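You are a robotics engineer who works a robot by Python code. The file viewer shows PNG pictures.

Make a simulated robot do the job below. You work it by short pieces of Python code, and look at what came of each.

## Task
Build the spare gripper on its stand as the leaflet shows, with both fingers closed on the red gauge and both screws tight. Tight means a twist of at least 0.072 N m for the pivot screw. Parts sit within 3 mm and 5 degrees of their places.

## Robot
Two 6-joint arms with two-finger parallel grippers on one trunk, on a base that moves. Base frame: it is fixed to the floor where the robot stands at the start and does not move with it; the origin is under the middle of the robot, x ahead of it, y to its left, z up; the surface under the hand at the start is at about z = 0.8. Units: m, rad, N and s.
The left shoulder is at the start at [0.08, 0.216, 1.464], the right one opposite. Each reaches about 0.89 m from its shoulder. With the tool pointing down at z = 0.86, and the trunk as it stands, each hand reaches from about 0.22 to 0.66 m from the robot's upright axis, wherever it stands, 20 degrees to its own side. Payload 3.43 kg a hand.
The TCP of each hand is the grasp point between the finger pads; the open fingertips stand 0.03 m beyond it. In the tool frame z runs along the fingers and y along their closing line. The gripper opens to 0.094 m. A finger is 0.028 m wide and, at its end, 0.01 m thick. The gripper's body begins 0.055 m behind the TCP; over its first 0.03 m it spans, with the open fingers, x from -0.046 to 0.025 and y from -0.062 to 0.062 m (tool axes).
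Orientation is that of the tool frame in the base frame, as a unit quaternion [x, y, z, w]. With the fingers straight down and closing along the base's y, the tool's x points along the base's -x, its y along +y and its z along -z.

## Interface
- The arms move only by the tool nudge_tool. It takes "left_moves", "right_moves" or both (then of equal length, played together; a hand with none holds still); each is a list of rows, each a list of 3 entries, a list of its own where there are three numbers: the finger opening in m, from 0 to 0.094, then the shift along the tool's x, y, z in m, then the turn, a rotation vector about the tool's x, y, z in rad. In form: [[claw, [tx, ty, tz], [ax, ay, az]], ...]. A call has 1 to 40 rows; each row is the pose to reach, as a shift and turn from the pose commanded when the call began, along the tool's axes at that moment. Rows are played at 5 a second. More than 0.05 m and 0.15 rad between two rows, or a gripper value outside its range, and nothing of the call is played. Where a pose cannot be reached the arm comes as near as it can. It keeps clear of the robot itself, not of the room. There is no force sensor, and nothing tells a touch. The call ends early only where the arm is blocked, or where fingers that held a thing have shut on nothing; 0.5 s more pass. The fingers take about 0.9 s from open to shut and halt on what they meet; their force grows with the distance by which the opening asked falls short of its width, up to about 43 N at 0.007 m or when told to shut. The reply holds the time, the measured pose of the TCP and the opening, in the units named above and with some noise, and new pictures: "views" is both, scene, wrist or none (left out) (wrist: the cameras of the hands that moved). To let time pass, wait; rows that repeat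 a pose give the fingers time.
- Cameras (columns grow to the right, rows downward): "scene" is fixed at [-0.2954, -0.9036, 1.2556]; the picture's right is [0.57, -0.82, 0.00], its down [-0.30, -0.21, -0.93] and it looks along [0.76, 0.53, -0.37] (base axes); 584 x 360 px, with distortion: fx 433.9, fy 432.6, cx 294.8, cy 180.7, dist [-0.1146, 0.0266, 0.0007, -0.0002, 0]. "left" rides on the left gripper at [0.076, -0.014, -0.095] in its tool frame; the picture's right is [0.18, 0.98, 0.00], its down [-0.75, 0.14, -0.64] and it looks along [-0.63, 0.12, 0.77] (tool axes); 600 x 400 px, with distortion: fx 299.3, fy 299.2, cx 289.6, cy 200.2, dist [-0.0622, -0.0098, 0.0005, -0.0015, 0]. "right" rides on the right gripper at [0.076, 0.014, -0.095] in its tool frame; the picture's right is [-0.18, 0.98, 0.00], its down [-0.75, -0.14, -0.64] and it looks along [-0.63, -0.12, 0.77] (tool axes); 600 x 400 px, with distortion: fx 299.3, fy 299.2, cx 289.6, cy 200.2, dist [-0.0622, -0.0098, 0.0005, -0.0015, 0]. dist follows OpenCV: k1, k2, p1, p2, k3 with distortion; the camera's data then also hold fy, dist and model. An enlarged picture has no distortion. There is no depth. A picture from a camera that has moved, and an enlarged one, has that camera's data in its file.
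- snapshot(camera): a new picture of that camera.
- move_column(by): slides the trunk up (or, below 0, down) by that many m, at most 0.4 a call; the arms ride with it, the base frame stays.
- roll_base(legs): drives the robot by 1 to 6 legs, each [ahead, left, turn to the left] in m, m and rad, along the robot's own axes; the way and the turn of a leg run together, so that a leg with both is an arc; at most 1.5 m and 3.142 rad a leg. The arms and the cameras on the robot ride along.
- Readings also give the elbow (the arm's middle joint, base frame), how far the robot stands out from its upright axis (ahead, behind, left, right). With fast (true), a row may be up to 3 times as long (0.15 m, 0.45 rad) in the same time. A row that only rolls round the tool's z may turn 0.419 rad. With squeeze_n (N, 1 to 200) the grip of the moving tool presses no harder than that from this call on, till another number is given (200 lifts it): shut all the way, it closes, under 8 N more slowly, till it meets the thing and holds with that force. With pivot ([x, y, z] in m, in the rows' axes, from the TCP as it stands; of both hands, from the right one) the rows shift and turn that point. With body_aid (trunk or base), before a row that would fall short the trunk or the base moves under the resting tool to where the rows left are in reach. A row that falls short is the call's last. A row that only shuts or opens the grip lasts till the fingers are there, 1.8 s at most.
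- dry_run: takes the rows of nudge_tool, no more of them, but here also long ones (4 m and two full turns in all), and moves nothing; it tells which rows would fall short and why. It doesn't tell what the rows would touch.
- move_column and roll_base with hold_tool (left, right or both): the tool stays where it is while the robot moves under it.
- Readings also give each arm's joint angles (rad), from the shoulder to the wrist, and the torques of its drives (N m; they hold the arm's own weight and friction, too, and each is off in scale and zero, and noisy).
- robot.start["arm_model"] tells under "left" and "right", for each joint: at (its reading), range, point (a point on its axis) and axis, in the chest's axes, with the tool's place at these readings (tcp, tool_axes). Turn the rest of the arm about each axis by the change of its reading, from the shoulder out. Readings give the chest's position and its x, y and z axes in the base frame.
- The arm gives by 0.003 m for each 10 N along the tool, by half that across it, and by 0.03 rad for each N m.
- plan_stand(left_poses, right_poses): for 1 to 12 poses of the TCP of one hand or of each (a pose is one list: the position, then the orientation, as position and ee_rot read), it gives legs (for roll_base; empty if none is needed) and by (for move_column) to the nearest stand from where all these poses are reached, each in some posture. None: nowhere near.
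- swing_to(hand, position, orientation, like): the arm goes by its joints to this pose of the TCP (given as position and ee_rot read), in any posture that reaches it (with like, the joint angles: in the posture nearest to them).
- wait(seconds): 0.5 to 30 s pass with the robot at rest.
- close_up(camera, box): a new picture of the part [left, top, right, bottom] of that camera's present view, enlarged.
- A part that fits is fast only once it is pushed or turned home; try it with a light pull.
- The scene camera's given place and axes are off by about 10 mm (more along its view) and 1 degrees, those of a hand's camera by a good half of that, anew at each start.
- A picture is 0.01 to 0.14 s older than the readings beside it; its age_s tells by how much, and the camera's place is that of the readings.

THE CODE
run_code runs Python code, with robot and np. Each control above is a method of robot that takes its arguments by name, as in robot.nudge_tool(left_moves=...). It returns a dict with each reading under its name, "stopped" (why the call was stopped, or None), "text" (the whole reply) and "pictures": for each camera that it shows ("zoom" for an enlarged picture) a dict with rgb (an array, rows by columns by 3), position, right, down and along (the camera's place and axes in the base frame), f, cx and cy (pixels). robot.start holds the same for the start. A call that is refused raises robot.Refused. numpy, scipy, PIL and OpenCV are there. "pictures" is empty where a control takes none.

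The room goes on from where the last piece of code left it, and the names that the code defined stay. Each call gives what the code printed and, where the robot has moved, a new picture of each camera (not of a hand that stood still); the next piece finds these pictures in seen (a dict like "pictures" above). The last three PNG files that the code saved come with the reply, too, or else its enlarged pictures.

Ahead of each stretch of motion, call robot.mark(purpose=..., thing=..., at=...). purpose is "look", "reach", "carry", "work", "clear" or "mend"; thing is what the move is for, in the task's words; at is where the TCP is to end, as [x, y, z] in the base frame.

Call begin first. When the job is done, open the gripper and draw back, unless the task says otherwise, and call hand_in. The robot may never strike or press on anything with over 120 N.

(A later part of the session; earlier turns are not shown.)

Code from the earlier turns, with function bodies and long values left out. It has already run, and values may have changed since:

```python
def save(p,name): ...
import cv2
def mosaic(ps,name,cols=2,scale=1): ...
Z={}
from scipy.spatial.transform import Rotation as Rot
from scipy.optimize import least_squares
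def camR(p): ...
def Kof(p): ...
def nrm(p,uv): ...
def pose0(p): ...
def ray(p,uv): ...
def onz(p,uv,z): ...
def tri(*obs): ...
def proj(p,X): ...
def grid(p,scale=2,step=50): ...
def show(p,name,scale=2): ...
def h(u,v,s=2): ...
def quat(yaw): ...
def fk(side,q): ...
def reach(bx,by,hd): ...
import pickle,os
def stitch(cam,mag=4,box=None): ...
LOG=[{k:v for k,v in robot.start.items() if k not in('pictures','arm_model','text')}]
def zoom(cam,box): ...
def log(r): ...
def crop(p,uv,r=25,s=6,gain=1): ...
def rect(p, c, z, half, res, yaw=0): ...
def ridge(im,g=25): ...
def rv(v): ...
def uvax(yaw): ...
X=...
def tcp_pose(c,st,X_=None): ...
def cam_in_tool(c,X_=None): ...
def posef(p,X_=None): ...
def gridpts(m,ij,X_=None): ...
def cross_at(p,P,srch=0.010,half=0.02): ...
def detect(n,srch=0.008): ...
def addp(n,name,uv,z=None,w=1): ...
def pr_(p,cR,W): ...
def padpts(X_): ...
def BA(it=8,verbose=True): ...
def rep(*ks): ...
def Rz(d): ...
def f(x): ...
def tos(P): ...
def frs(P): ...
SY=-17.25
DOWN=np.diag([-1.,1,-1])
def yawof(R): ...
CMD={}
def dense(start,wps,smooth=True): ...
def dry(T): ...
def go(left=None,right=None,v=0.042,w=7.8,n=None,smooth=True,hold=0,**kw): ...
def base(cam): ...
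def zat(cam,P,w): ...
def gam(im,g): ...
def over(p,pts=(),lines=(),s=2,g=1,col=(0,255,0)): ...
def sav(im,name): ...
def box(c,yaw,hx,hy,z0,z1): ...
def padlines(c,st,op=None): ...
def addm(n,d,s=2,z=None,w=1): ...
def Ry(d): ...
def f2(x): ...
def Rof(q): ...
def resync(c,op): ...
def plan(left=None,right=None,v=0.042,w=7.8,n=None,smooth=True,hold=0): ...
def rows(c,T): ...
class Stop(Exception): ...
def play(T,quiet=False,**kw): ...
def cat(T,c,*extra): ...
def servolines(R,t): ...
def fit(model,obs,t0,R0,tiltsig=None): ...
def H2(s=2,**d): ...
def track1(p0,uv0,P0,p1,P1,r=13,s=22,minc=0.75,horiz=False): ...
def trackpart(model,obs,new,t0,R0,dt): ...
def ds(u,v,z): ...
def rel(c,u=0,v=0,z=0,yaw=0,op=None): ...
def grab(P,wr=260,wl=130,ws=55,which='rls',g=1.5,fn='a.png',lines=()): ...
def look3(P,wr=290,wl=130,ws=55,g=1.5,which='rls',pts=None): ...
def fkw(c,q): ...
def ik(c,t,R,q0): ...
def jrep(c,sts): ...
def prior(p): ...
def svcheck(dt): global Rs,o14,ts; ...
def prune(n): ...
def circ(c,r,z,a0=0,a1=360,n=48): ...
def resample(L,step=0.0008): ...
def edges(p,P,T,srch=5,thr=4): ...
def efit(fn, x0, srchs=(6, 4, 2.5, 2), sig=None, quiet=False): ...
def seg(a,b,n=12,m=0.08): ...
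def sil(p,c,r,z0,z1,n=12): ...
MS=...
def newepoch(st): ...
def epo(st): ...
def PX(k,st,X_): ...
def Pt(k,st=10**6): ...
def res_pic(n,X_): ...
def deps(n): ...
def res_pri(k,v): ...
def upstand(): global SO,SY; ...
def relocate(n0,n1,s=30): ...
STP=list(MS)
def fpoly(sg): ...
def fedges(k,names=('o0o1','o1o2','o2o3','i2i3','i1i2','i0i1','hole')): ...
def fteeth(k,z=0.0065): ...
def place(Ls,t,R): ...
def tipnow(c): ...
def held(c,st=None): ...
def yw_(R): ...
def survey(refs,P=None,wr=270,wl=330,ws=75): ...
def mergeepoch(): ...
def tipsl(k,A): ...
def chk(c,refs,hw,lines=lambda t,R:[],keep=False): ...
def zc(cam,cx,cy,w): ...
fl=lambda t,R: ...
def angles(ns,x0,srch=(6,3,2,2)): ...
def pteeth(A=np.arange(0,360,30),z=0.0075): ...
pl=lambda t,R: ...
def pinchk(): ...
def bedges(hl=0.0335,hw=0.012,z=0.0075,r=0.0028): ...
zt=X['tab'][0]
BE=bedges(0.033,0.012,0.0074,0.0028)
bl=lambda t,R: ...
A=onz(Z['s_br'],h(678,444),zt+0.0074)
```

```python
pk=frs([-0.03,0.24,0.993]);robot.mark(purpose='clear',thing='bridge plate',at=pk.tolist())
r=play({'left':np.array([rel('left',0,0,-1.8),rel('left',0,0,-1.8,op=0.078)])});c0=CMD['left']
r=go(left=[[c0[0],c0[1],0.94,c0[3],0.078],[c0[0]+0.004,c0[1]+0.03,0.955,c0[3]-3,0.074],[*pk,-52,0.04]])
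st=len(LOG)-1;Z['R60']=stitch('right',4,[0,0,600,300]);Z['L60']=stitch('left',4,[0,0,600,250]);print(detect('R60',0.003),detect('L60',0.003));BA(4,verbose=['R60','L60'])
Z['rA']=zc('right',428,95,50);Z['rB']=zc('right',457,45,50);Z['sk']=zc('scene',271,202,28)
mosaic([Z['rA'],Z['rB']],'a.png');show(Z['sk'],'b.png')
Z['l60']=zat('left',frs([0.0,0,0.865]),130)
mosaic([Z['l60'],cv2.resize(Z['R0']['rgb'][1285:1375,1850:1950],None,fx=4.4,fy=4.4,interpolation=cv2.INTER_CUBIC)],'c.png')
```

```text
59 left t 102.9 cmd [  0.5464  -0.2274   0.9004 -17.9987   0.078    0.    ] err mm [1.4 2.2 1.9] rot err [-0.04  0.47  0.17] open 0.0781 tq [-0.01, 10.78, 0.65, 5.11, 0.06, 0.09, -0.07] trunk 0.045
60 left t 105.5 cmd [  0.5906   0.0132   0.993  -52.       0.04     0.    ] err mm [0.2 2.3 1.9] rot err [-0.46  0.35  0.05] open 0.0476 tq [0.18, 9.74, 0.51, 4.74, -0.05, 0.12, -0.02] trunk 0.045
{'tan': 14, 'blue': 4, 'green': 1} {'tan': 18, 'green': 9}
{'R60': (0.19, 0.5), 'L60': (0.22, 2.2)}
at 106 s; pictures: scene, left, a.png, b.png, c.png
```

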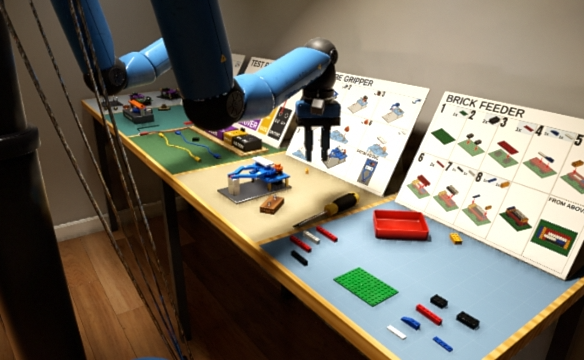

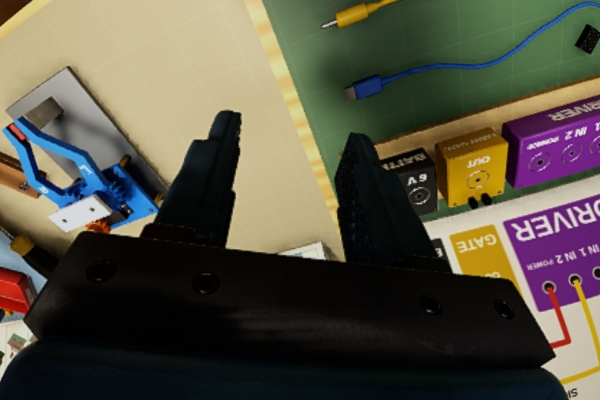

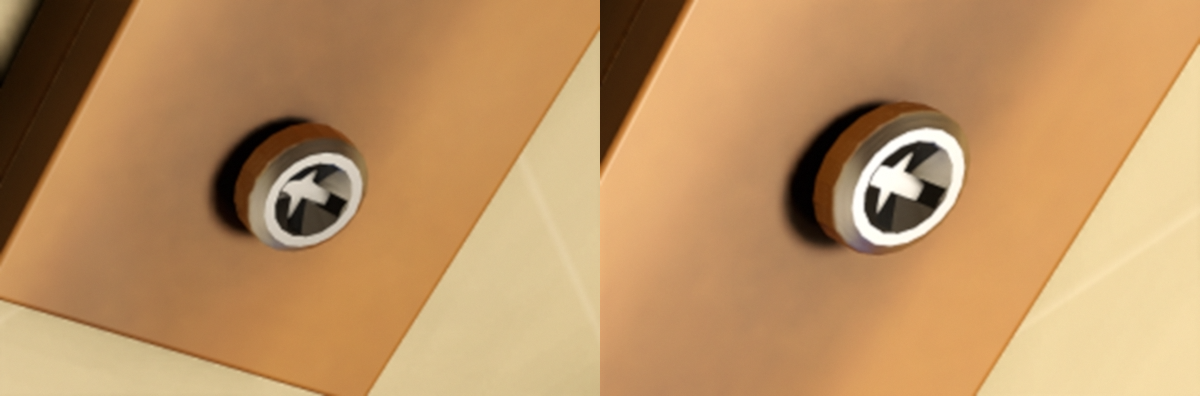

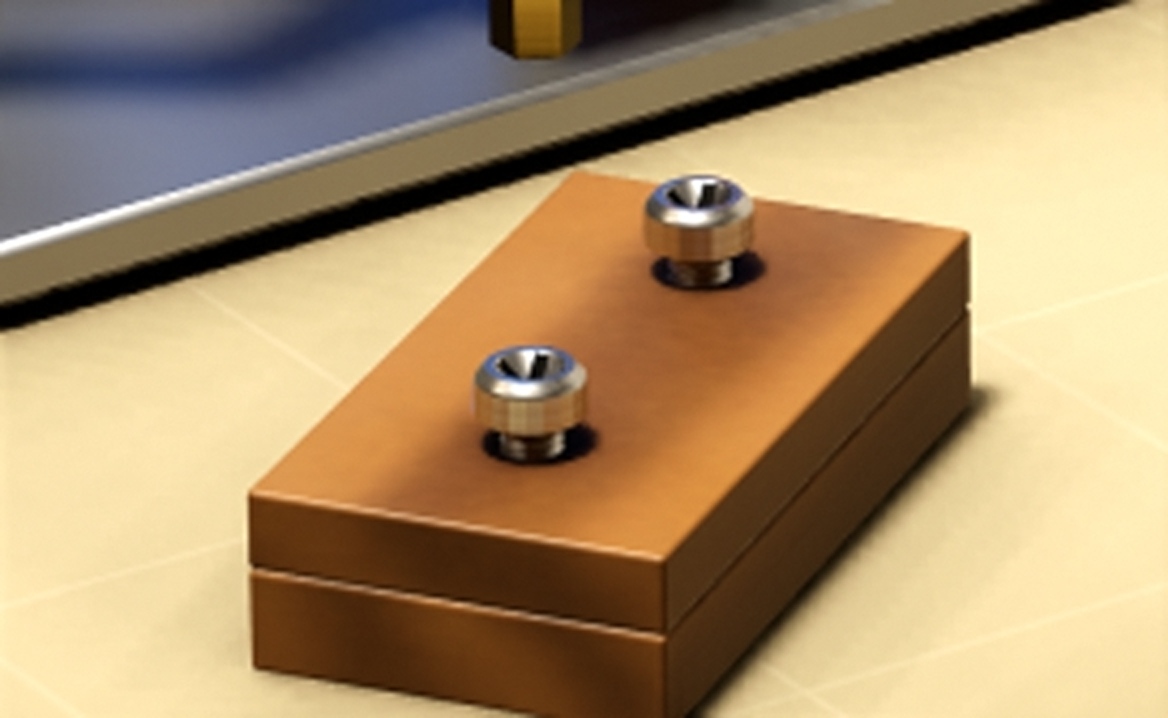

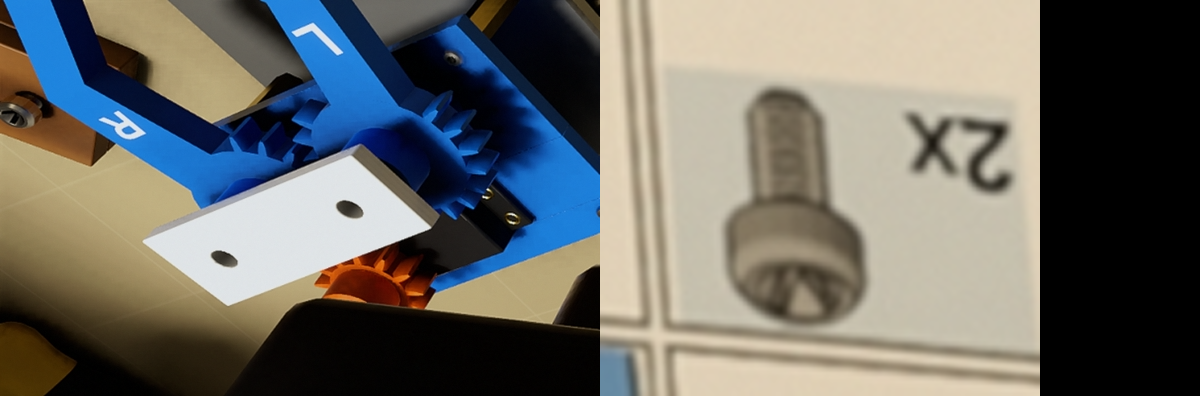

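```python
prune('L60');zt=X['tab'][0]
SA,e1=tri((Z['rA'],(314,200)),(Z['sk'],h(700,190)));SB,e2=tri((Z['rB'],(315,187)),(Z['sk'],h(530,362)));print(SA,e1,SB,e2,tos(SA),tos(SB))
C=posef(Z['sk'])[0];d=(C-SB)*[1,1,0];d/=np.linalg.norm(d)
efit(lambda x:{'sk':sil(Z['sk'],SB+np.array([-d[1],d[0],0])*x[0]/1e3,x[1]/1e3,SB[2]-0.005,SB[2]-0.002)},[0,5])
for nm,rad,row in(('head low',0.005,436),('chamfer',0.005,403),('block',0.0025,463)):
    zs=np.linspace(0.80,0.83,301);print(nm,zs[np.argmin([abs(proj(Z['sk'],[*(SB+d*rad)[:2],z])[0][1]*2+.5-row) for z in zs])])
robot.mark(purpose='reach',thing='pivot screw',at=[SA[0],SA[1],0.847]);c0=CMD['right']
tg=np.array([SA[0]+0.0003,SA[1]-0.0003,0.866])
r=go(right=[[tg[0]+0.008,tg[1]-0.012,0.935,165,0.022],[tg[0],tg[1],0.90,181,0.022],[*tg,181,0.022]],w=8.4)
st=len(LOG)-1;Z['R61']=stitch('right',4,[0,0,600,300]);print(detect('R61',0.004));BA(4,verbose=['R61']);prune('R61');BA(3,verbose=['R61'])
Z['r61']=zat('right',SA,100);Z['s61']=zat('scene',SA+[0,0,0.012],36);print(tipnow('right'))
mosaic([over(Z[n],pts=[SA],lines=padlines('right',st),s=1,g=1.4) for n in('r61','s61')],'a.png')
```

```text
[ 0.4798 -0.3126  0.8225] [0.0002 0.0002] [ 0.4449 -0.3218  0.8224] [0.0003 0.0003] [-0.0355 -0.1041  0.8225] [-0.0659 -0.1236  0.8224]
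efit [0.31 4.51] n {'sk': 20} med 0.08
head low 0.8181
chamfer 0.8209
block 0.8145
61 right t 110.0 cmd [  0.4801  -0.3129   0.866  181.       0.022    0.    ] err mm [ 1.5 -0.7  2.4] rot err [-0.23 -0.12  0.03] open 0.0224 tq [-1.02, 11.86, 0.15, 8.77, 0.04, 0.1, 0.02] trunk 0.045
{'tan': 2, 'blue': 2}
{'R61': (0.71, 1.0)}
{'R61': (0.67, 0.9)}
[ 0.4809 -0.3136  0.8376]
at 110 s; pictures: scene, right, left, a.png
```

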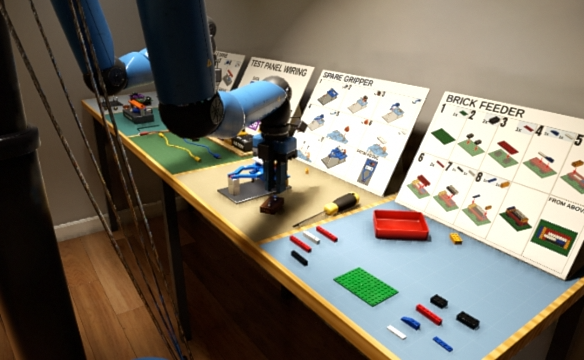

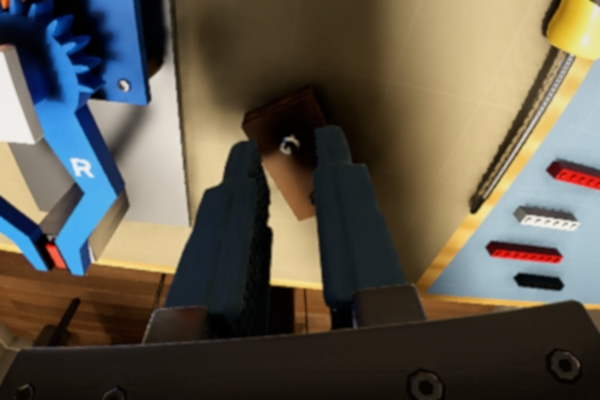

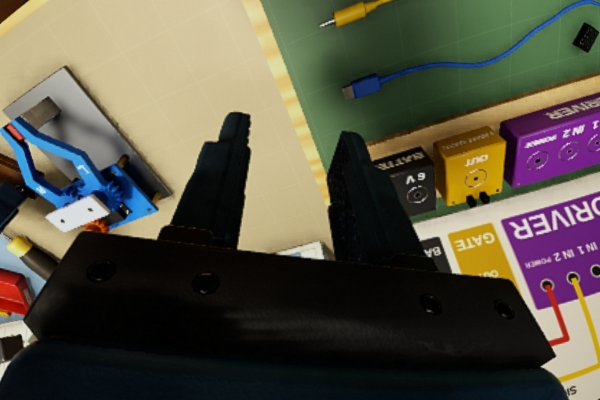

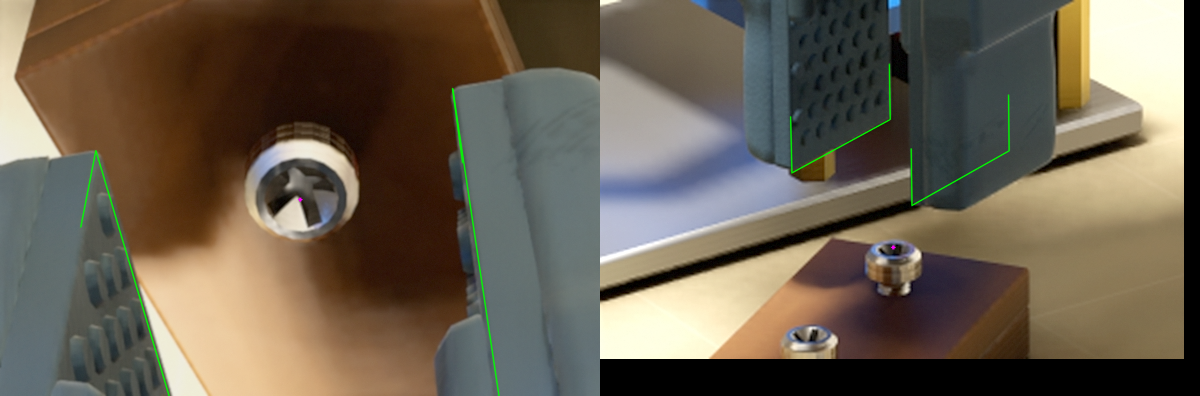

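```python
SA,e=tri((Z['r61'],(302,198)),(Z['rA'],(314,200)),(Z['sk'],h(700,190)));SA=onz(Z['r61'],(302,198),SA[2]);print(SA,e)
tg=CMD['right'][:3]+np.array([SA[0],SA[1],0.8152])-tipnow('right');print(tg)
r=play(plan(right=[[*tg,181,0.022]],n=3))
st=len(LOG)-1;Z['r62']=zat('right',SA,100);Z['s62']=zat('scene',SA+[0,0,0.006],36);print(tipnow('right'))
mosaic([over(Z[n],pts=[SA],lines=padlines('right',st),s=1,g=1.4) for n in('r62','s62')],'a.png')
```

```text
[ 0.4798 -0.3128  0.8225] [0.0001 0.0002 0.0001]
[ 0.479  -0.3122  0.8436]
62 right t 110.9 cmd [  0.479   -0.3122   0.8436 181.       0.022    0.    ] err mm [0.6 0.7 3.4] rot err [-0.23 -0.12  0.03] open 0.0224 tq [-0.16, 10.3, 0.37, 7.97, 0.1, -0.08, -0.09] trunk 0.045
[ 0.4797 -0.3117  0.8159]
at 111 s; pictures: scene, right, a.png
```

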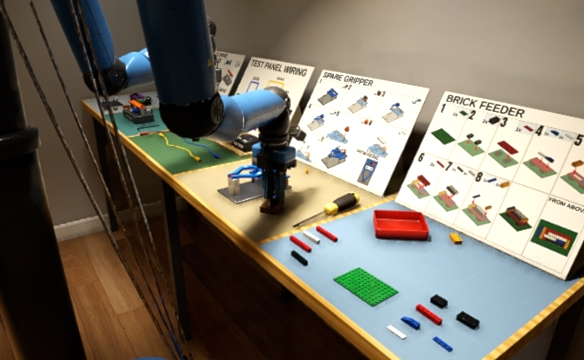

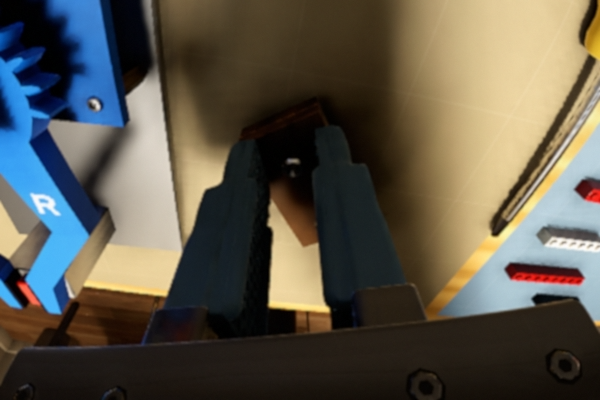

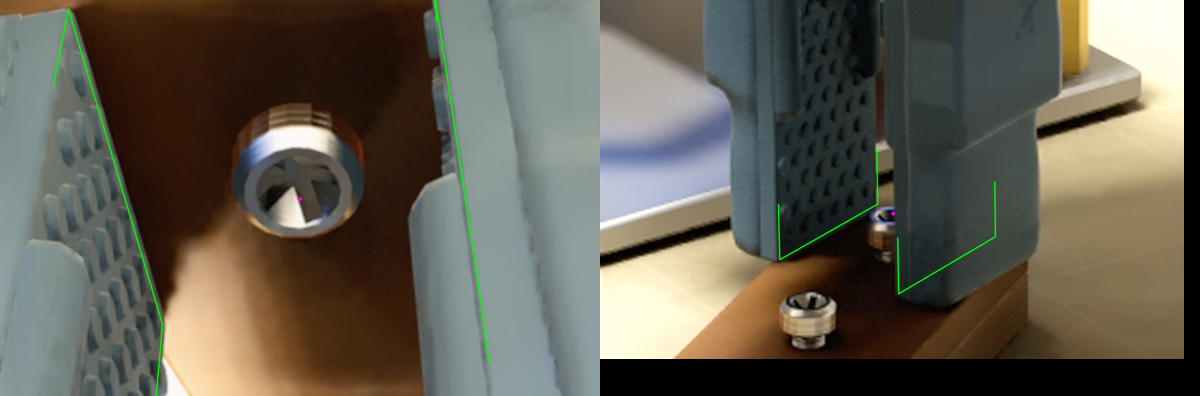

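```python
def relw(c,x=0,y=0,z=0,yaw=0,op=None):
    q=CMD[c].copy();q[:3]+=np.array([x,y,z])/1000;q[3]+=yaw
    if op is not None:q[4]=op
    return q
r=play({'right':np.array([relw('right',0.2,-1.0,-0.2),relw('right',0.2,-1.0,-0.2,op=0)])},squeeze_n=12)
Z['r63']=zc('right',293,172,70);Z['s63']=zat('scene',SA+[0,0,0.006],36);print(tipnow('right'))
robot.mark(purpose='carry',thing='pivot screw',at=frs([0,0.02,0.912]).tolist())
assert r['right_opening']>0.006
r=go(right=[relw('right',0,0,5)],n=2)
Z['r64']=zc('right',293,172,70);Z['s64']=zat('scene',SA+[0,0,0.006],36);print(tipnow('right'))
mosaic([gam(Z[n]['rgb'],1.6) for n in('r63','r64','s63','s64')],'a.png')
```

```text
63 right t 112.4 cmd [  0.4792  -0.3132   0.8434 181.       0.       0.    ] err mm [0.1 0.1 3.2] rot err [ 0.12 -0.11  0.03] open 0.0083 tq [-0.57, 9.87, -0.62, 7.29, 0.06, 0.06, 0.03] trunk 0.045
[ 0.4797 -0.3129  0.8158]
64 right t 113.1 cmd [  0.4792  -0.3132   0.8484 181.       0.       0.    ] err mm [-0.2 -0.2  1.4] rot err [ 0.12 -0.23 -0.08] open 0.0082 tq [-0.66, 12.73, 0.13, 8.26, 0.04, 0.02, 0.06] trunk 0.045
[ 0.4793 -0.313   0.8198]
at 113 s; pictures: scene, right, a.png
```

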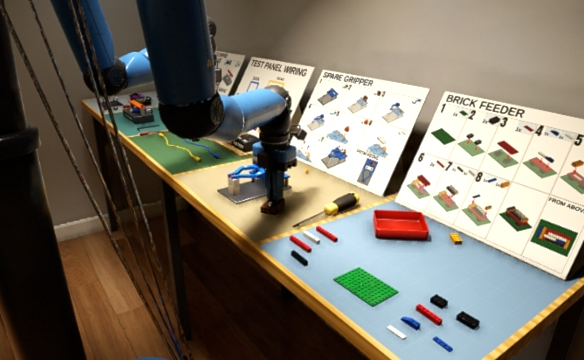

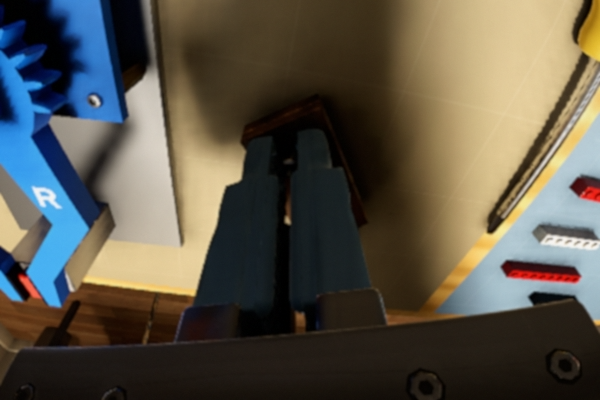

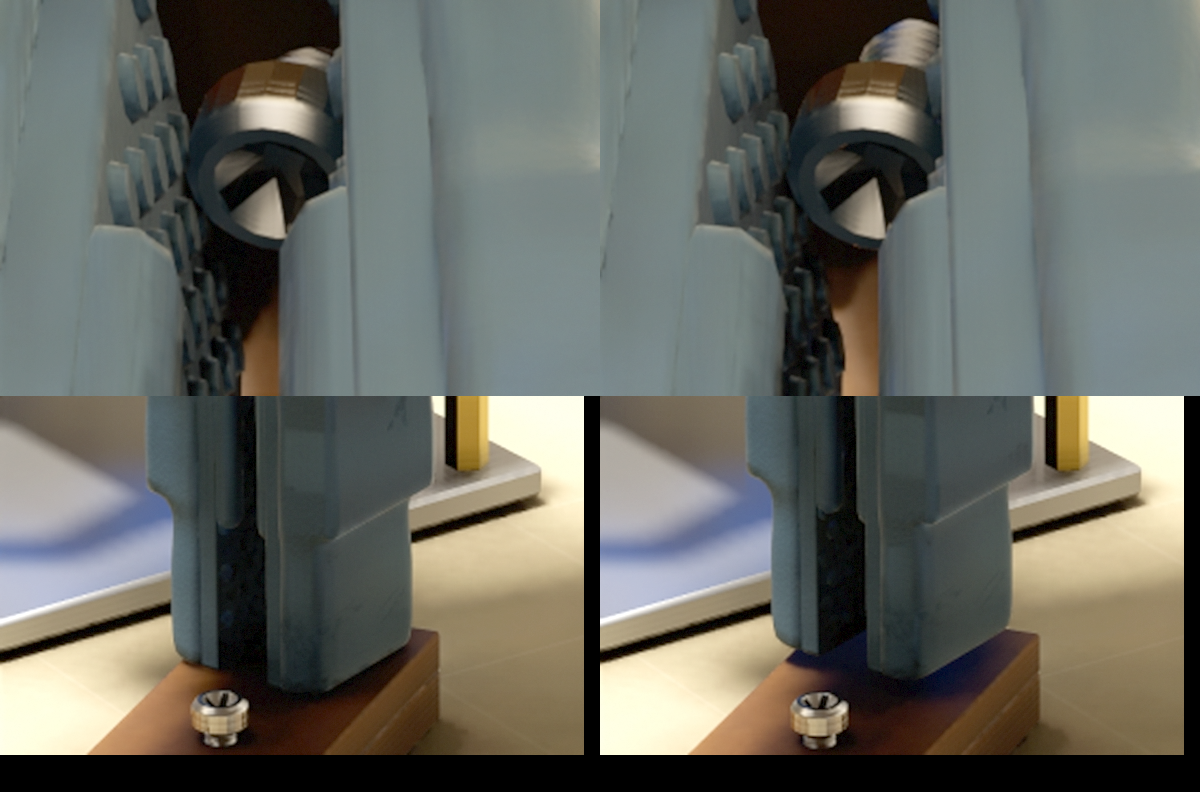

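```python
def screwlines(p,top,ax,L=0.012):
    ax=np.array(ax)/np.linalg.norm(ax);R=Rot.align_vectors([ax],[[0,0,1]])[0].as_matrix()
    return place([circ((0,0),0.0036,0),circ((0,0),0.0045,-0.0016),circ((0,0),0.0045,-0.0047),circ((0,0),0.0025,-0.0047-L)],top,R)
t,R=tcp_pose('right',63);top=onz(Z['r63'],(270,188),0.8225);print(top,R.T@(top-t))
for uv,nm in(((69,9),'r62 L'),):
    c,d=ray(Z['r62'],uv);t2,R2=tcp_pose('right',62);c=R2.T@(c-t2);d=R2.T@d;print(nm,c+d*(0.0299-c[2])/d[2])
Z['r64w']=zc('right',290,160,130)
t4,R4=tcp_pose('right',64);top4=top+t4-t
ims=[over(Z['r64'],lines=screwlines(Z['r64'],top4,[0,np.tan(np.radians(a)),1],0.008),s=1,g=1.6) for a in(0,9)]
ims+=[over(Z[n],lines=padlines('right',64),s=1,g=1.6) for n in('r64w','s64')]
mosaic(ims,'a.png')
mosaic([gam(Z[n]['rgb'][200:359,120:460],1.6) for n in('s61','s62','s63','s64')],'b.png',2,1.6)
```

```text
[ 0.4805 -0.3124  0.8225] [ 0.0008 -0.0005  0.0233]
r62 L [ 0.0136 -0.012   0.0299]
at 113 s; pictures: a.png, b.png
```

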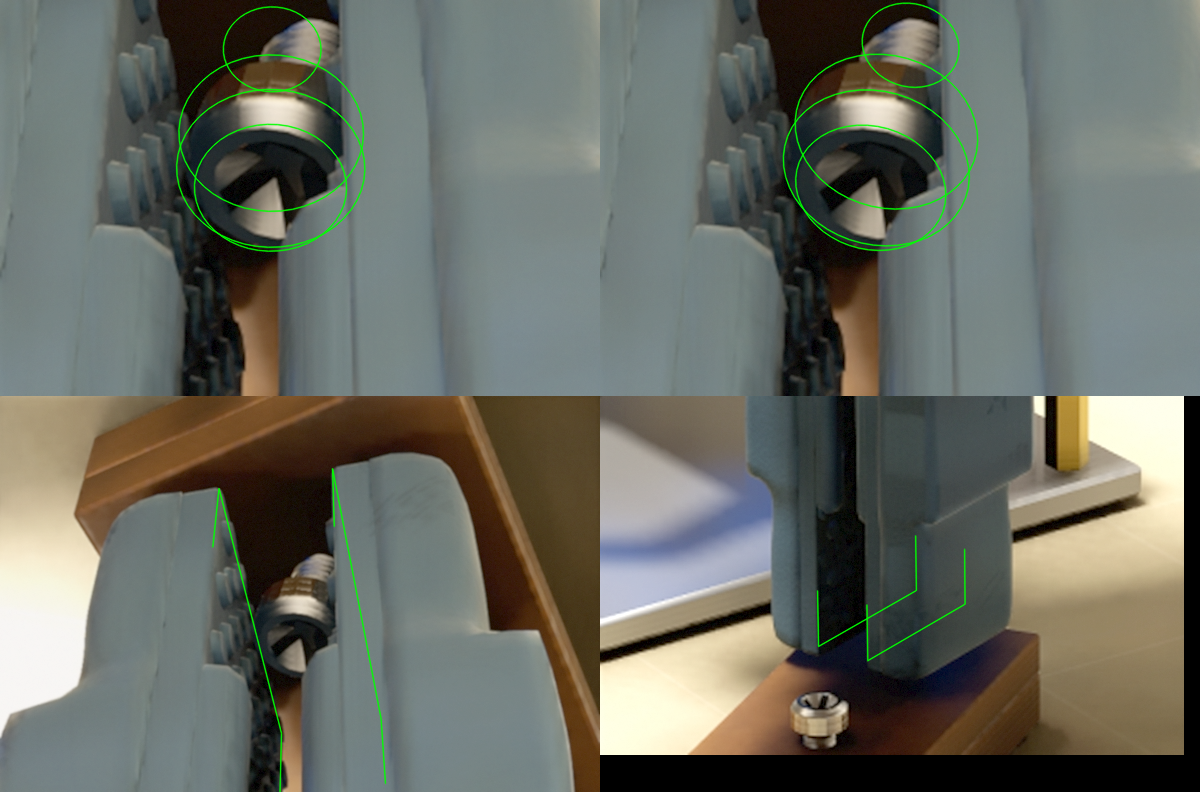

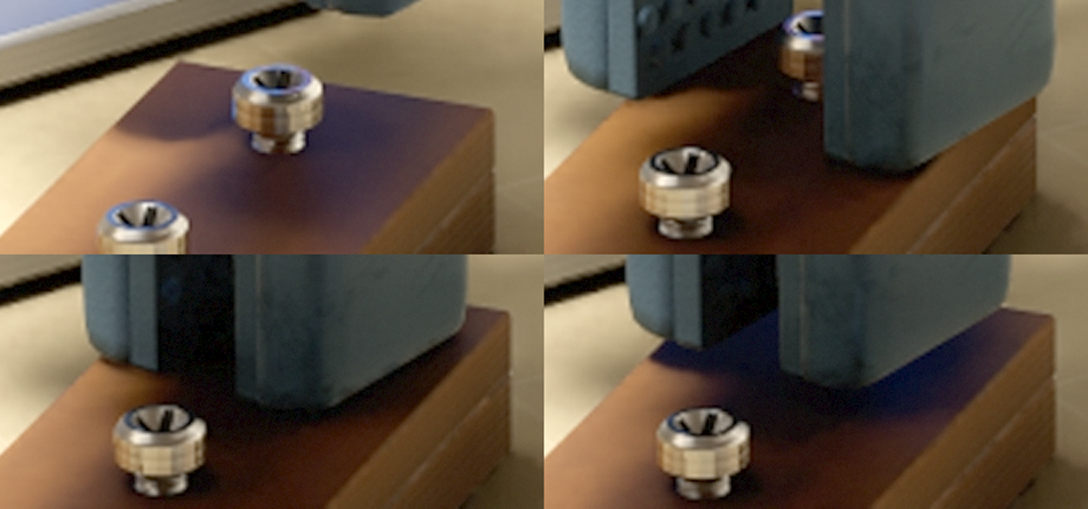

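```python
def Rx(d): return Rot.from_euler('x',d,degrees=True).as_matrix()
def pad7(q): return np.array(list(q)+[0]*(7-len(q)),float)
def Rof(q): q=pad7(q);return Rz(q[3])@Ry(q[5])@Rx(q[6])@DOWN
for c in CMD: CMD[c]=pad7(CMD[c])
def plan(left=None,right=None,v=0.042,w=7.8,n=None,smooth=True,hold=0):
    D={};cost=0
    for c,wps in(('left',left),('right',right)):
        if wps is None: continue
        W=dense(CMD[c],[pad7(q) for q in wps],smooth);d=np.diff(W,axis=0)
        s=np.r_[0,np.cumsum(np.maximum(np.linalg.norm(d[:,:3],axis=1)/v,np.linalg.norm(d[:,[3,5,6]],axis=1)/w)+1e-9)];D[c]=(W,s);cost=max(cost,s[-1])
    def prof(n):
        i=np.arange(n)+0.5; return np.minimum(1,np.minimum(i+0.1,n-i+0.1)/2.6)
    if n is None:
        n=1
        while prof(n).sum()<cost: n+=1
    fr=np.cumsum(prof(n));fr/=fr[-1]
    return {c:np.array([[np.interp(x*s[-1],s,W[:,j]) for j in range(7)] for x in list(fr)+[1]*hold]) for c,(W,s) in D.items()}
def cat(T,c,*extra):
    T[c]=np.vstack([T[c]]+[pad7(q) for q in extra]);return T
HT=np.array([0.0008,-0.0005,0.0233])
q=pad7([0,0,0,181,0,0,-11]);q[:3]=frs([0,0.02,0.899])-Rof(q)@HT-[-0.0005,-0.0005,0.0013];c0=CMD['right']
def up(q,dz,dx=0,dy=0): q=q.copy();q[:3]+=[dx,dy,dz];return q
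r=go(right=[up(c0,0.03),up(c0,0.088,0.003,0.004),up(q,0.016,-0.012,-0.02),up(q,0.009),q],v=0.022)
st=len(LOG)-1;Hl=frs([0,0.02,0.8772]);Z['r65']=zc('right',290,140,130);Z['s65']=zat('scene',Hl+[0,0,0.008],26);Z['l65']=zat('left',Hl+[0,0,0.004],70)
prior(Z['r65']);t,R=tcp_pose('right',st);top=t+R@HT;print(tos(top))
for n,fn in(('r65','a.png'),('s65','b.png'),('l65','c.png')): sav(over(Z[n],pts=[Hl,top],g=1.5)[:,200:1000],fn)
```

```text
65 right t 115.9 cmd [  0.5515  -0.2098   0.9205 181.       0.       0.     -11.    ] err mm [1.3 0.8 2.1] rot err [0.02 0.13 0.05] open 0.0082 tq [-0.51, 17.56, 0.04, 9.24, 0.24, 0.24, -0.09] trunk 0.045
[0.0009 0.0214 0.8991]
at 116 s; pictures: scene, right, a.png, b.png, c.png
```

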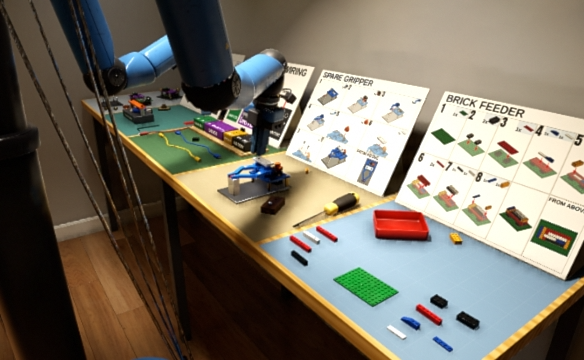

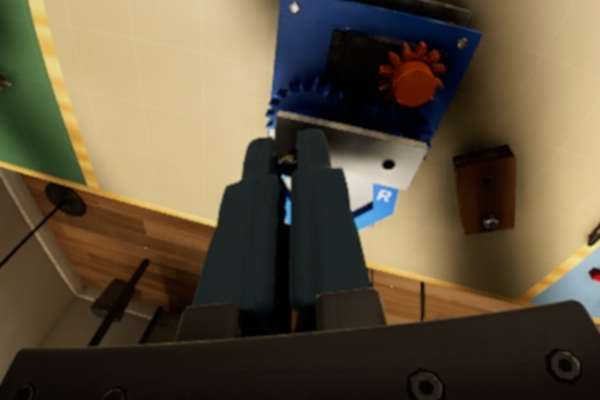

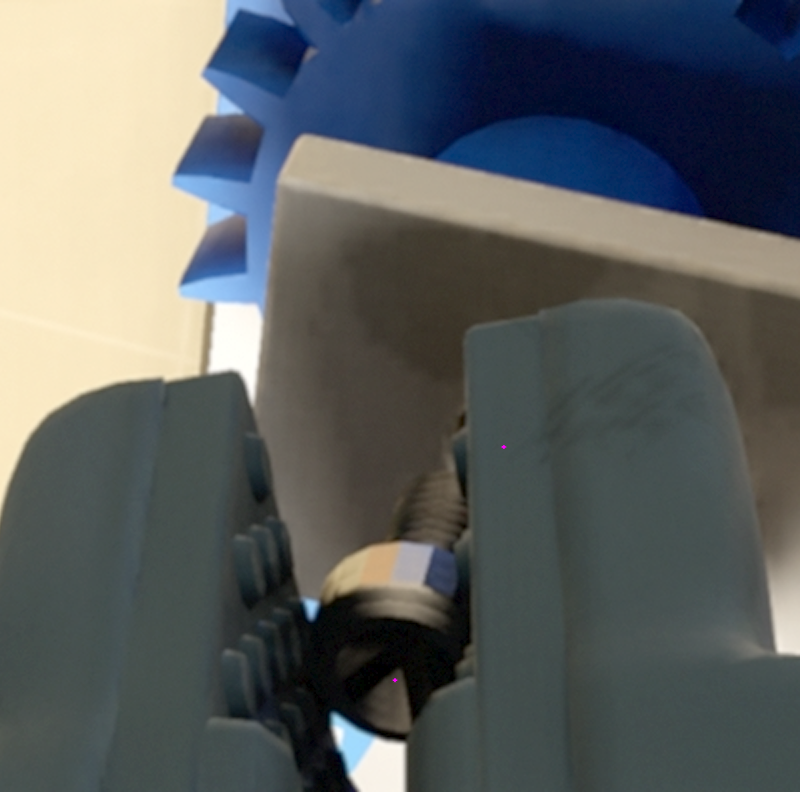

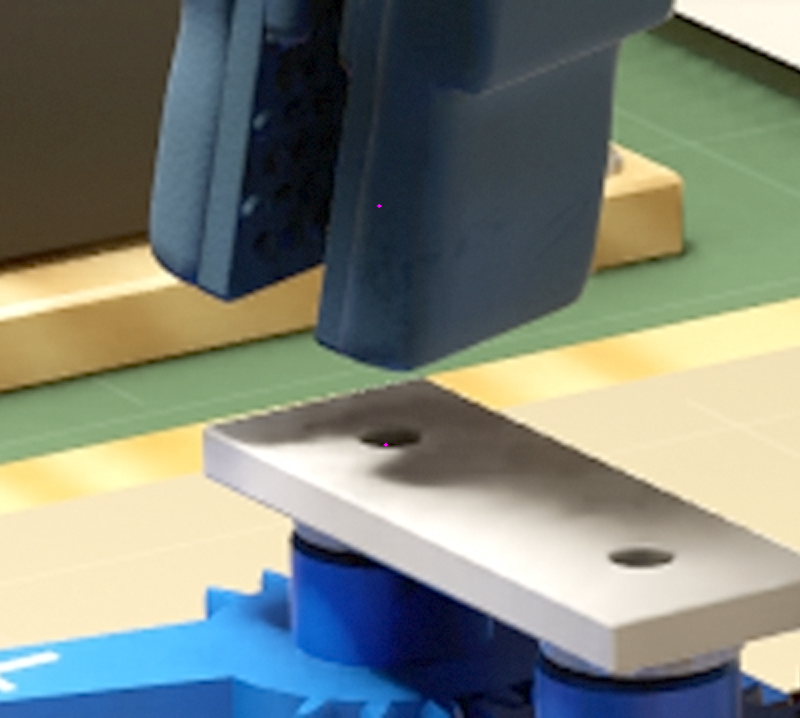

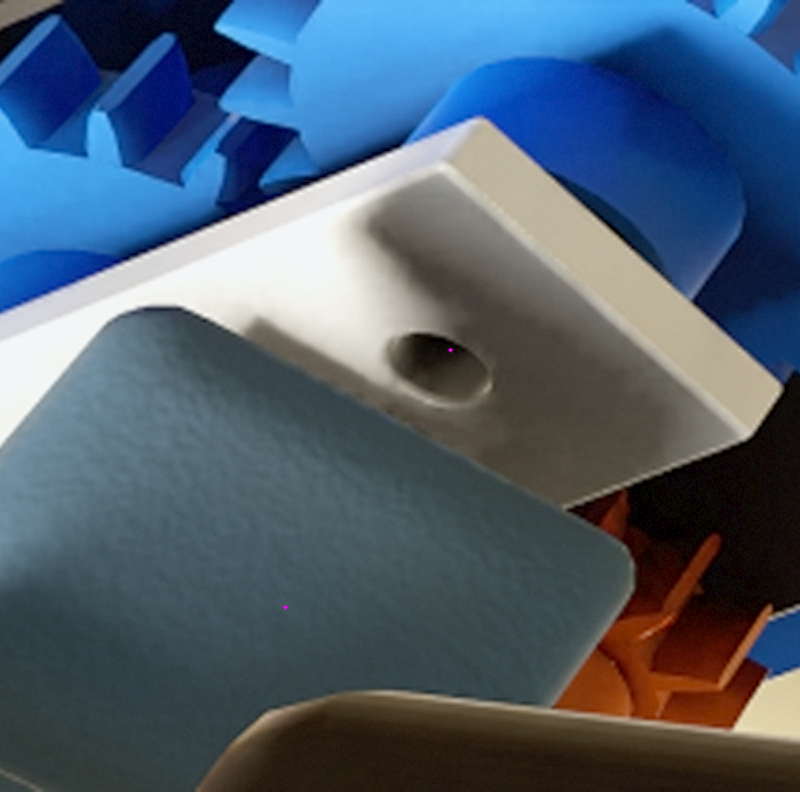

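```python
Z['r65z']=zc('right',292,155,66);Z['r65w']=zc('right',365,100,300);Z['R65']=stitch('right',4,[0,0,600,300]);print(detect('R65',0.003));Z['s65w']=zat('scene',frs([0.010,-0.005,0.858]),50);print(relocate('s43','s65w'))
BA(4,verbose=['R65']);prune('R65');BA(3,verbose=False);upstand()
sav(over(Z['r65z'],g=2.2,s=3)[100:1188,450:1250],'a.png')
sav(over(Z['r65w'],pts=[Pt(k) for k in STP],lines=place(BE,frs([0,0,0.8705]),Rz(SY)),g=1.8),'b.png')
```

```text
{'tan': 14, 'green': 1}
(['c_nl', 'd_nl', 'd_nr', 'c_fr'], array([0.2, 0.7]))
{'R65': (0.22, 0.6)}
at 116 s; pictures: a.png, b.png
```

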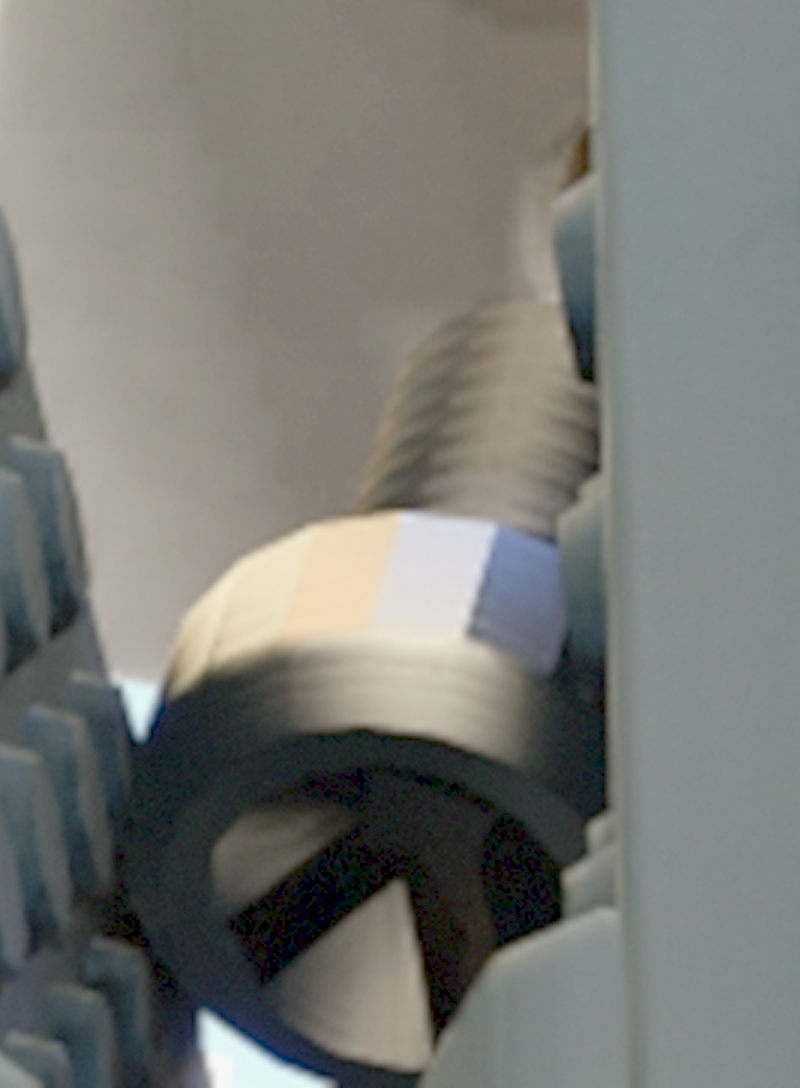

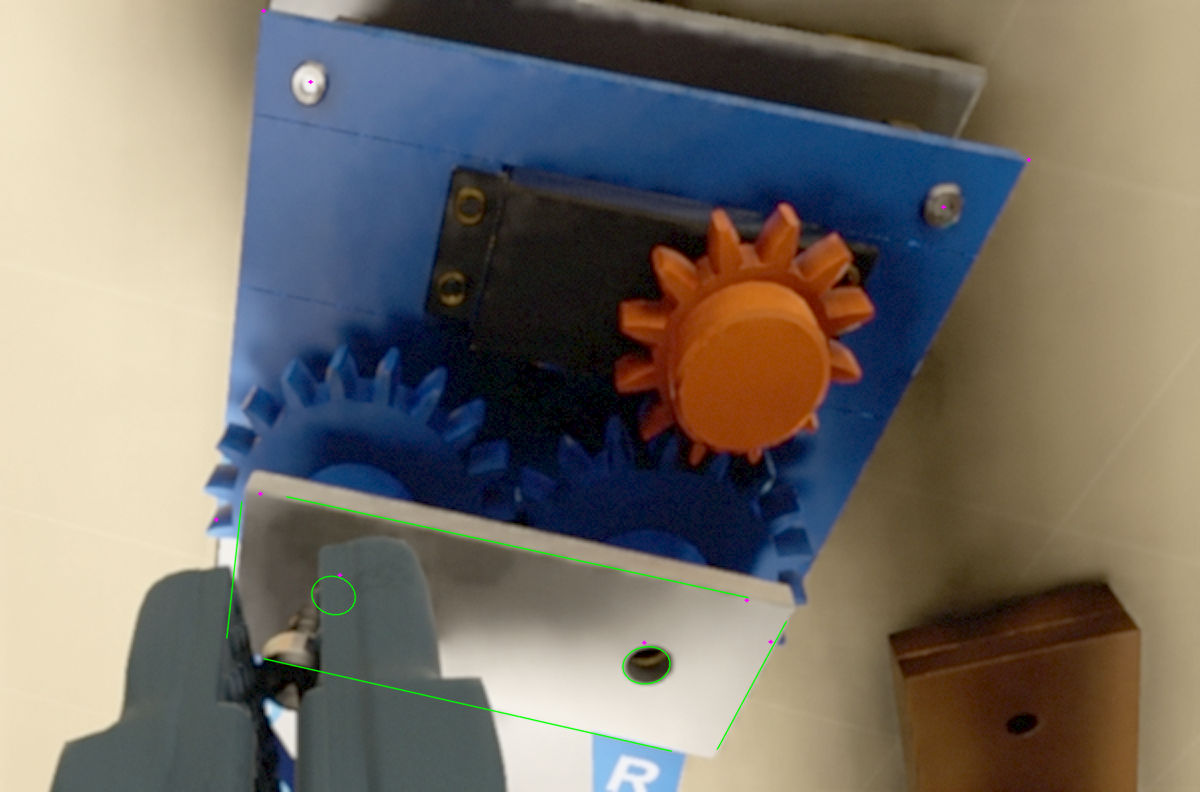

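```python
def cdist(p,uvs,C):
    q=proj(p,C);return [np.sign(cv2.pointPolygonTest(q.astype(np.float32),tuple(map(float,u)),False) or 1)*np.min(np.linalg.norm(q-u,axis=1)) for u in uvs]
def pdist(p,uvs,C):
    q=cv2.convexHull(proj(p,C).astype(np.float32)*16);return [cv2.pointPolygonTest(q,(float(u[0]*16),float(u[1]*16)),True)/16 for u in uvs]
p=Z['r62'];T0=onz(p,(298,192),0.8225)
s=least_squares(lambda x:np.r_[pdist(p,[(298,147),(245,192),(352,192),(298,236)],circ(T0[:2]+x[2:]/1e3,x[0]/1e3,0.8225,n=90)),pdist(p,[(298,103),(270,108),(330,111)],circ(T0[:2]+x[2:]/1e3,0.0045,0.8225-x[1]/1e3,n=90))],[3.6,4.5,0,0],diff_step=1e-2,x_scale=1);print(s.x,s.fun.round(1));rt,hh_=s.x[:2]
cv=lambda L:np.array([h(a+450,b+100,3) for a,b in L]);p=Z['r65z'];t,R=tcp_pose('right',65)
def scr(x):
    top=t+R@(x[:3]/1e3);Rr=Rx(x[3]-10)@Ry(x[4]-10);return top,Rr
def fs(x):
    top,Rr=scr(x);c=lambda r,z:circ((0,0),r/1e3,-z/1e3,n=90)@Rr.T+top
    return np.r_[pdist(p,cv([(370,731),(172,900),(300,1072),(520,775),(235,780)]),c(rt,0)),pdist(p,cv([(185,610),(240,560),(315,523),(402,511),(496,522),(555,543)]),c(4.5,hh_)),pdist(p,cv([(358,508),(385,430),(410,360),(450,320),(510,300),(555,305)]),np.vstack([c(2.45,hh_),c(2.45,x[5])])),(x[2]-23.3)/0.3,(x[4]-10)/3]
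s=least_squares(fs,[0.8,-0.5,23.3,10,10,14],diff_step=1e-2);print(s.x,s.fun.round(1));top,Rr=scr(s.x);Ls=s.x[5]/1e3
tip=top-Rr[:,2]*(Ls+0.001);print(tos(top)*1000,tos(tip)*1000)
Hl=tri((Z['s65'],h(590,437)),(Z['l65'],h(640,370)));print(tos(Hl[0])*1000,Hl[1])
```

```text
[ 3.617   4.1179 -0.0331  0.    ] [ 0.1  0.3 -0.5  0.2 -0.1 -0.5  0.6]
[ 0.9148 -0.2058 22.9211  9.3038  5.1315 12.22  ] [-0.6  1.3 -2.2  0.2  3.4 -3.  -1.1 -1.2 -0.7 -0.4  0.1 -0.1  0.8  0.9  0.3 -0.7  0.2 -1.3 -1.6]
[  0.5914  20.9991 899.0948] [  1.7084  21.1906 885.9235]
[  0.3159  19.4122 878.1287] [0.0002 0.0002]
at 116 s; pictures: none, as the robot has not moved
```

```python
addm('r65w',dict(d_fl=(310,84),d_fr=(943,206),c_fl=(264,12),c_fr=(1027,160)));MS['hR']=np.array([0,-0.02,0.0401]);MS['hL']=np.array([0,0.02,0.0401]);addm('r65w',dict(hR=(649,664)));BA(3,verbose=['r65w']);upstand()
t,R=tcp_pose('right',65);top=t+R@(s.x[:3]/1e3);Rr=Rx(-0.7)@Ry(-2.3);INH=(R.T@(top-Rr[:,2]*0.0142-t),R.T@Rr)
tp,Rp=held('right');print(tos(tp)*1000);e=np.array([0.1,19.9])-tos(tp)[:2]*1000
r=play({'right':np.array([rel('right',*(e*a),-z) for a,z in((0.6,1),(0.9,3.3),(0.9,5))])})
sl=lambda t,R:place([circ((0,0),0.0036,0.0142),circ((0,0),0.0045,0.01),circ((0,0),0.0025,0.001)],t,R)
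tp,Rp=chk('right',['r65w','s65w'],(365,110,300),sl)
```

```text
{'r65w': (1.29, 4.1)}
[  1.2562  21.0993 884.9707]
66 right t 116.7 cmd [  0.5501  -0.2105   0.9155 181.       0.       0.     -11.    ] err mm [0.4 0.8 1. ] rot err [0.02 0.13 0.05] open 0.0082 tq [-0.15, 18.56, 0.32, 8.81, 0.24, 0.13, -0.06] trunk 0.045
r66 (['d_fl', 'd_fr', 'c_fr', 'hR'], array([-1.6, -0.8])) s66 (['c_nl', 'd_nl', 'd_nr'], array([ 0.1, -0.1])) {'r66': (1.34, 2.7), 's66': (0.53, 1.0)}
stand moved [0.12 0.11] 0.19
held [  0.6884  19.7013 881.2184] 17.76
66 fk-cmd [0.6 0.3 2. ] vis-cmd [0.7 0.3 2.4] dq [ 79.  -38.6  -0.   50.7 183.2  48.  -69.2] [-0.503  0.29   0.     1.372  0.183 -1.602 -2.817]
at 117 s; pictures: scene, right, a.png
```

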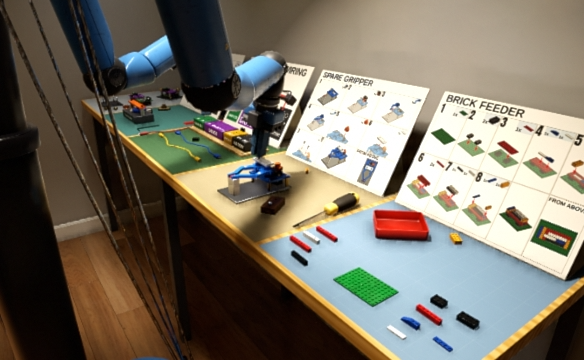

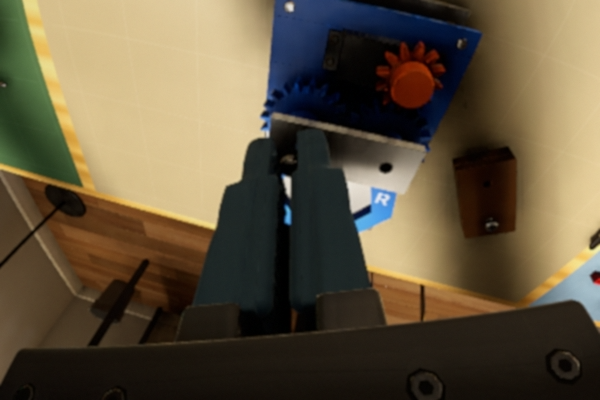

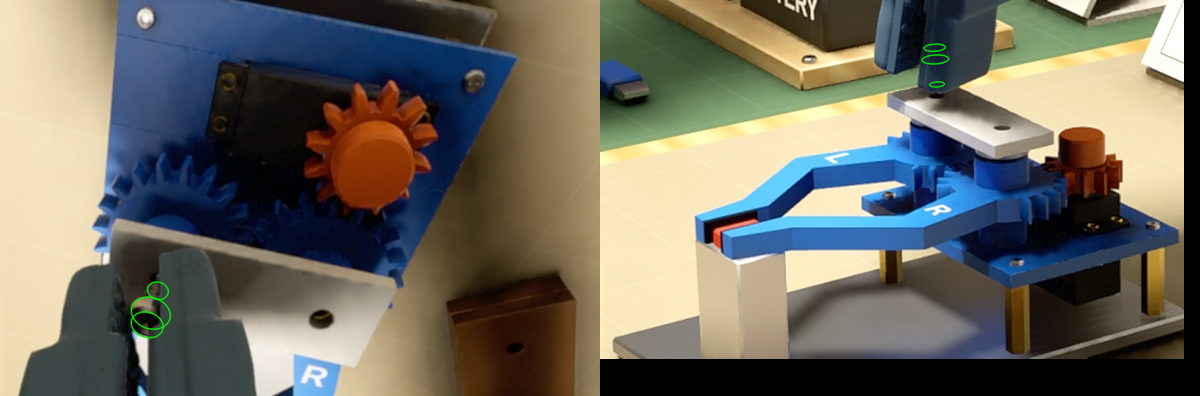

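```python
def jrep(c,sts):
  for st in sts:
    d=LOG[st];q=np.array(d[c+'_joint angles']);cm=pad7(d['cmd'][c]);t,R=fkw(c,q)
    print(st,'fk-cmd',((t-cm[:3])*1000).round(1),'vis-cmd',((tcp_pose(c,st)[0]-cm[:3])*1000).round(1) if ('T',c,st) in X else None,'dq',((q-ik(c,cm[:3],Rof(cm),q))*1000).round(1),'q7',q[6])
r=play({'right':np.array([rel('right',-0.55,0.15,-z) for z in(1,2.5,4,5.5,6.8)])})
tp,Rp=chk('right',['r65w','s65w'],(365,110,300),sl)
mosaic([over(zc('right',292,155,66),s=1,g=2),over(Z['r65z'],s=1,g=2),over(zat('scene',frs([0,0.02,0.882]),26),s=1,g=1.5)],'a.png',3,0.8)
```

```text
67 right t 118.0 cmd [  0.5497  -0.2102   0.9087 181.       0.       0.     -11.    ] err mm [0.9 0.2 5.2] rot err [ 0.02 -0.21  0.02] open 0.0083 tq [-1.22, 12.72, 0.2, 5.02, 0.34, -0.34, -0.05] trunk 0.045
r67 (['d_fl', 'd_fr', 'c_fr'], array([-0.5,  1.5])) s67 (['c_nl', 'd_nl', 'd_nr'], array([ 0.1, -0.1])) {'r67': (0.36, 1.0), 's67': (0.49, 0.9)}
stand moved [-0.04 -0.  ] 0.13
held [  1.319   20.1673 876.5397] 17.77
67 fk-cmd [1.6 0.2 4.4] vis-cmd [1.7 0.2 4.5] dq [ 1.   2.4 -0.  10.   0.8 -9.8 -0.6] q7 -2.82
at 118 s; pictures: scene, right, a.png
```

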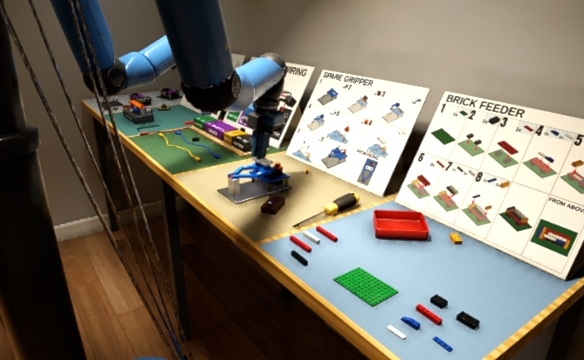

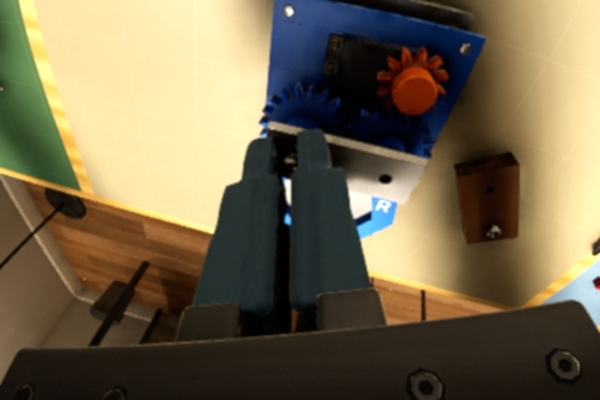

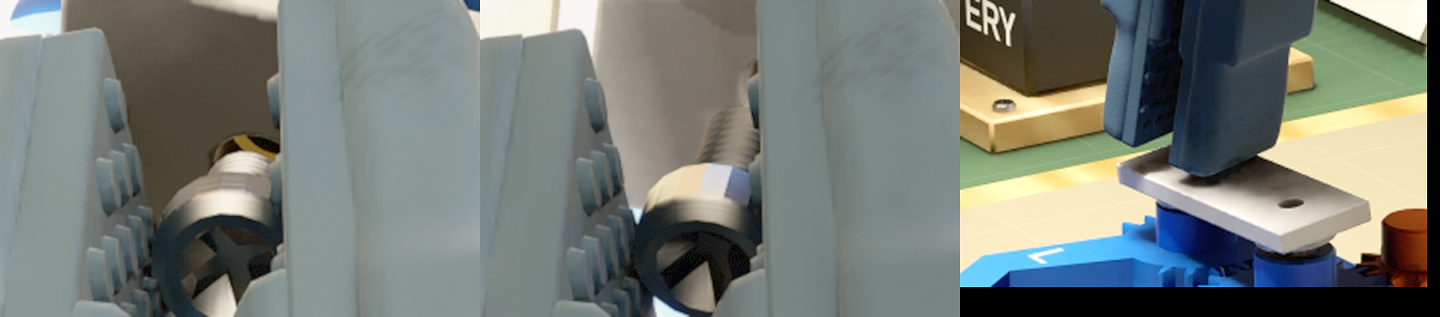

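```python
Z['r67z']=zc('right',292,165,66)
mosaic([over(Z['r67z'],g=2.2,s=3)[200:1188,450:1200],cv2.resize(gam(Z['r62']['rgb'][70:270,220:380],1.6),None,fx=4.5,fy=4.5,interpolation=cv2.INTER_CUBIC)],'a.png')
mosaic([over(zat('scene',frs([0,0.02,0.881]),14),s=1,g=2.5),over(zat('left',frs([0,0.02,0.881]),60),s=1,g=2)],'b.png')
```

```text
at 118 s; pictures: a.png, b.png
```

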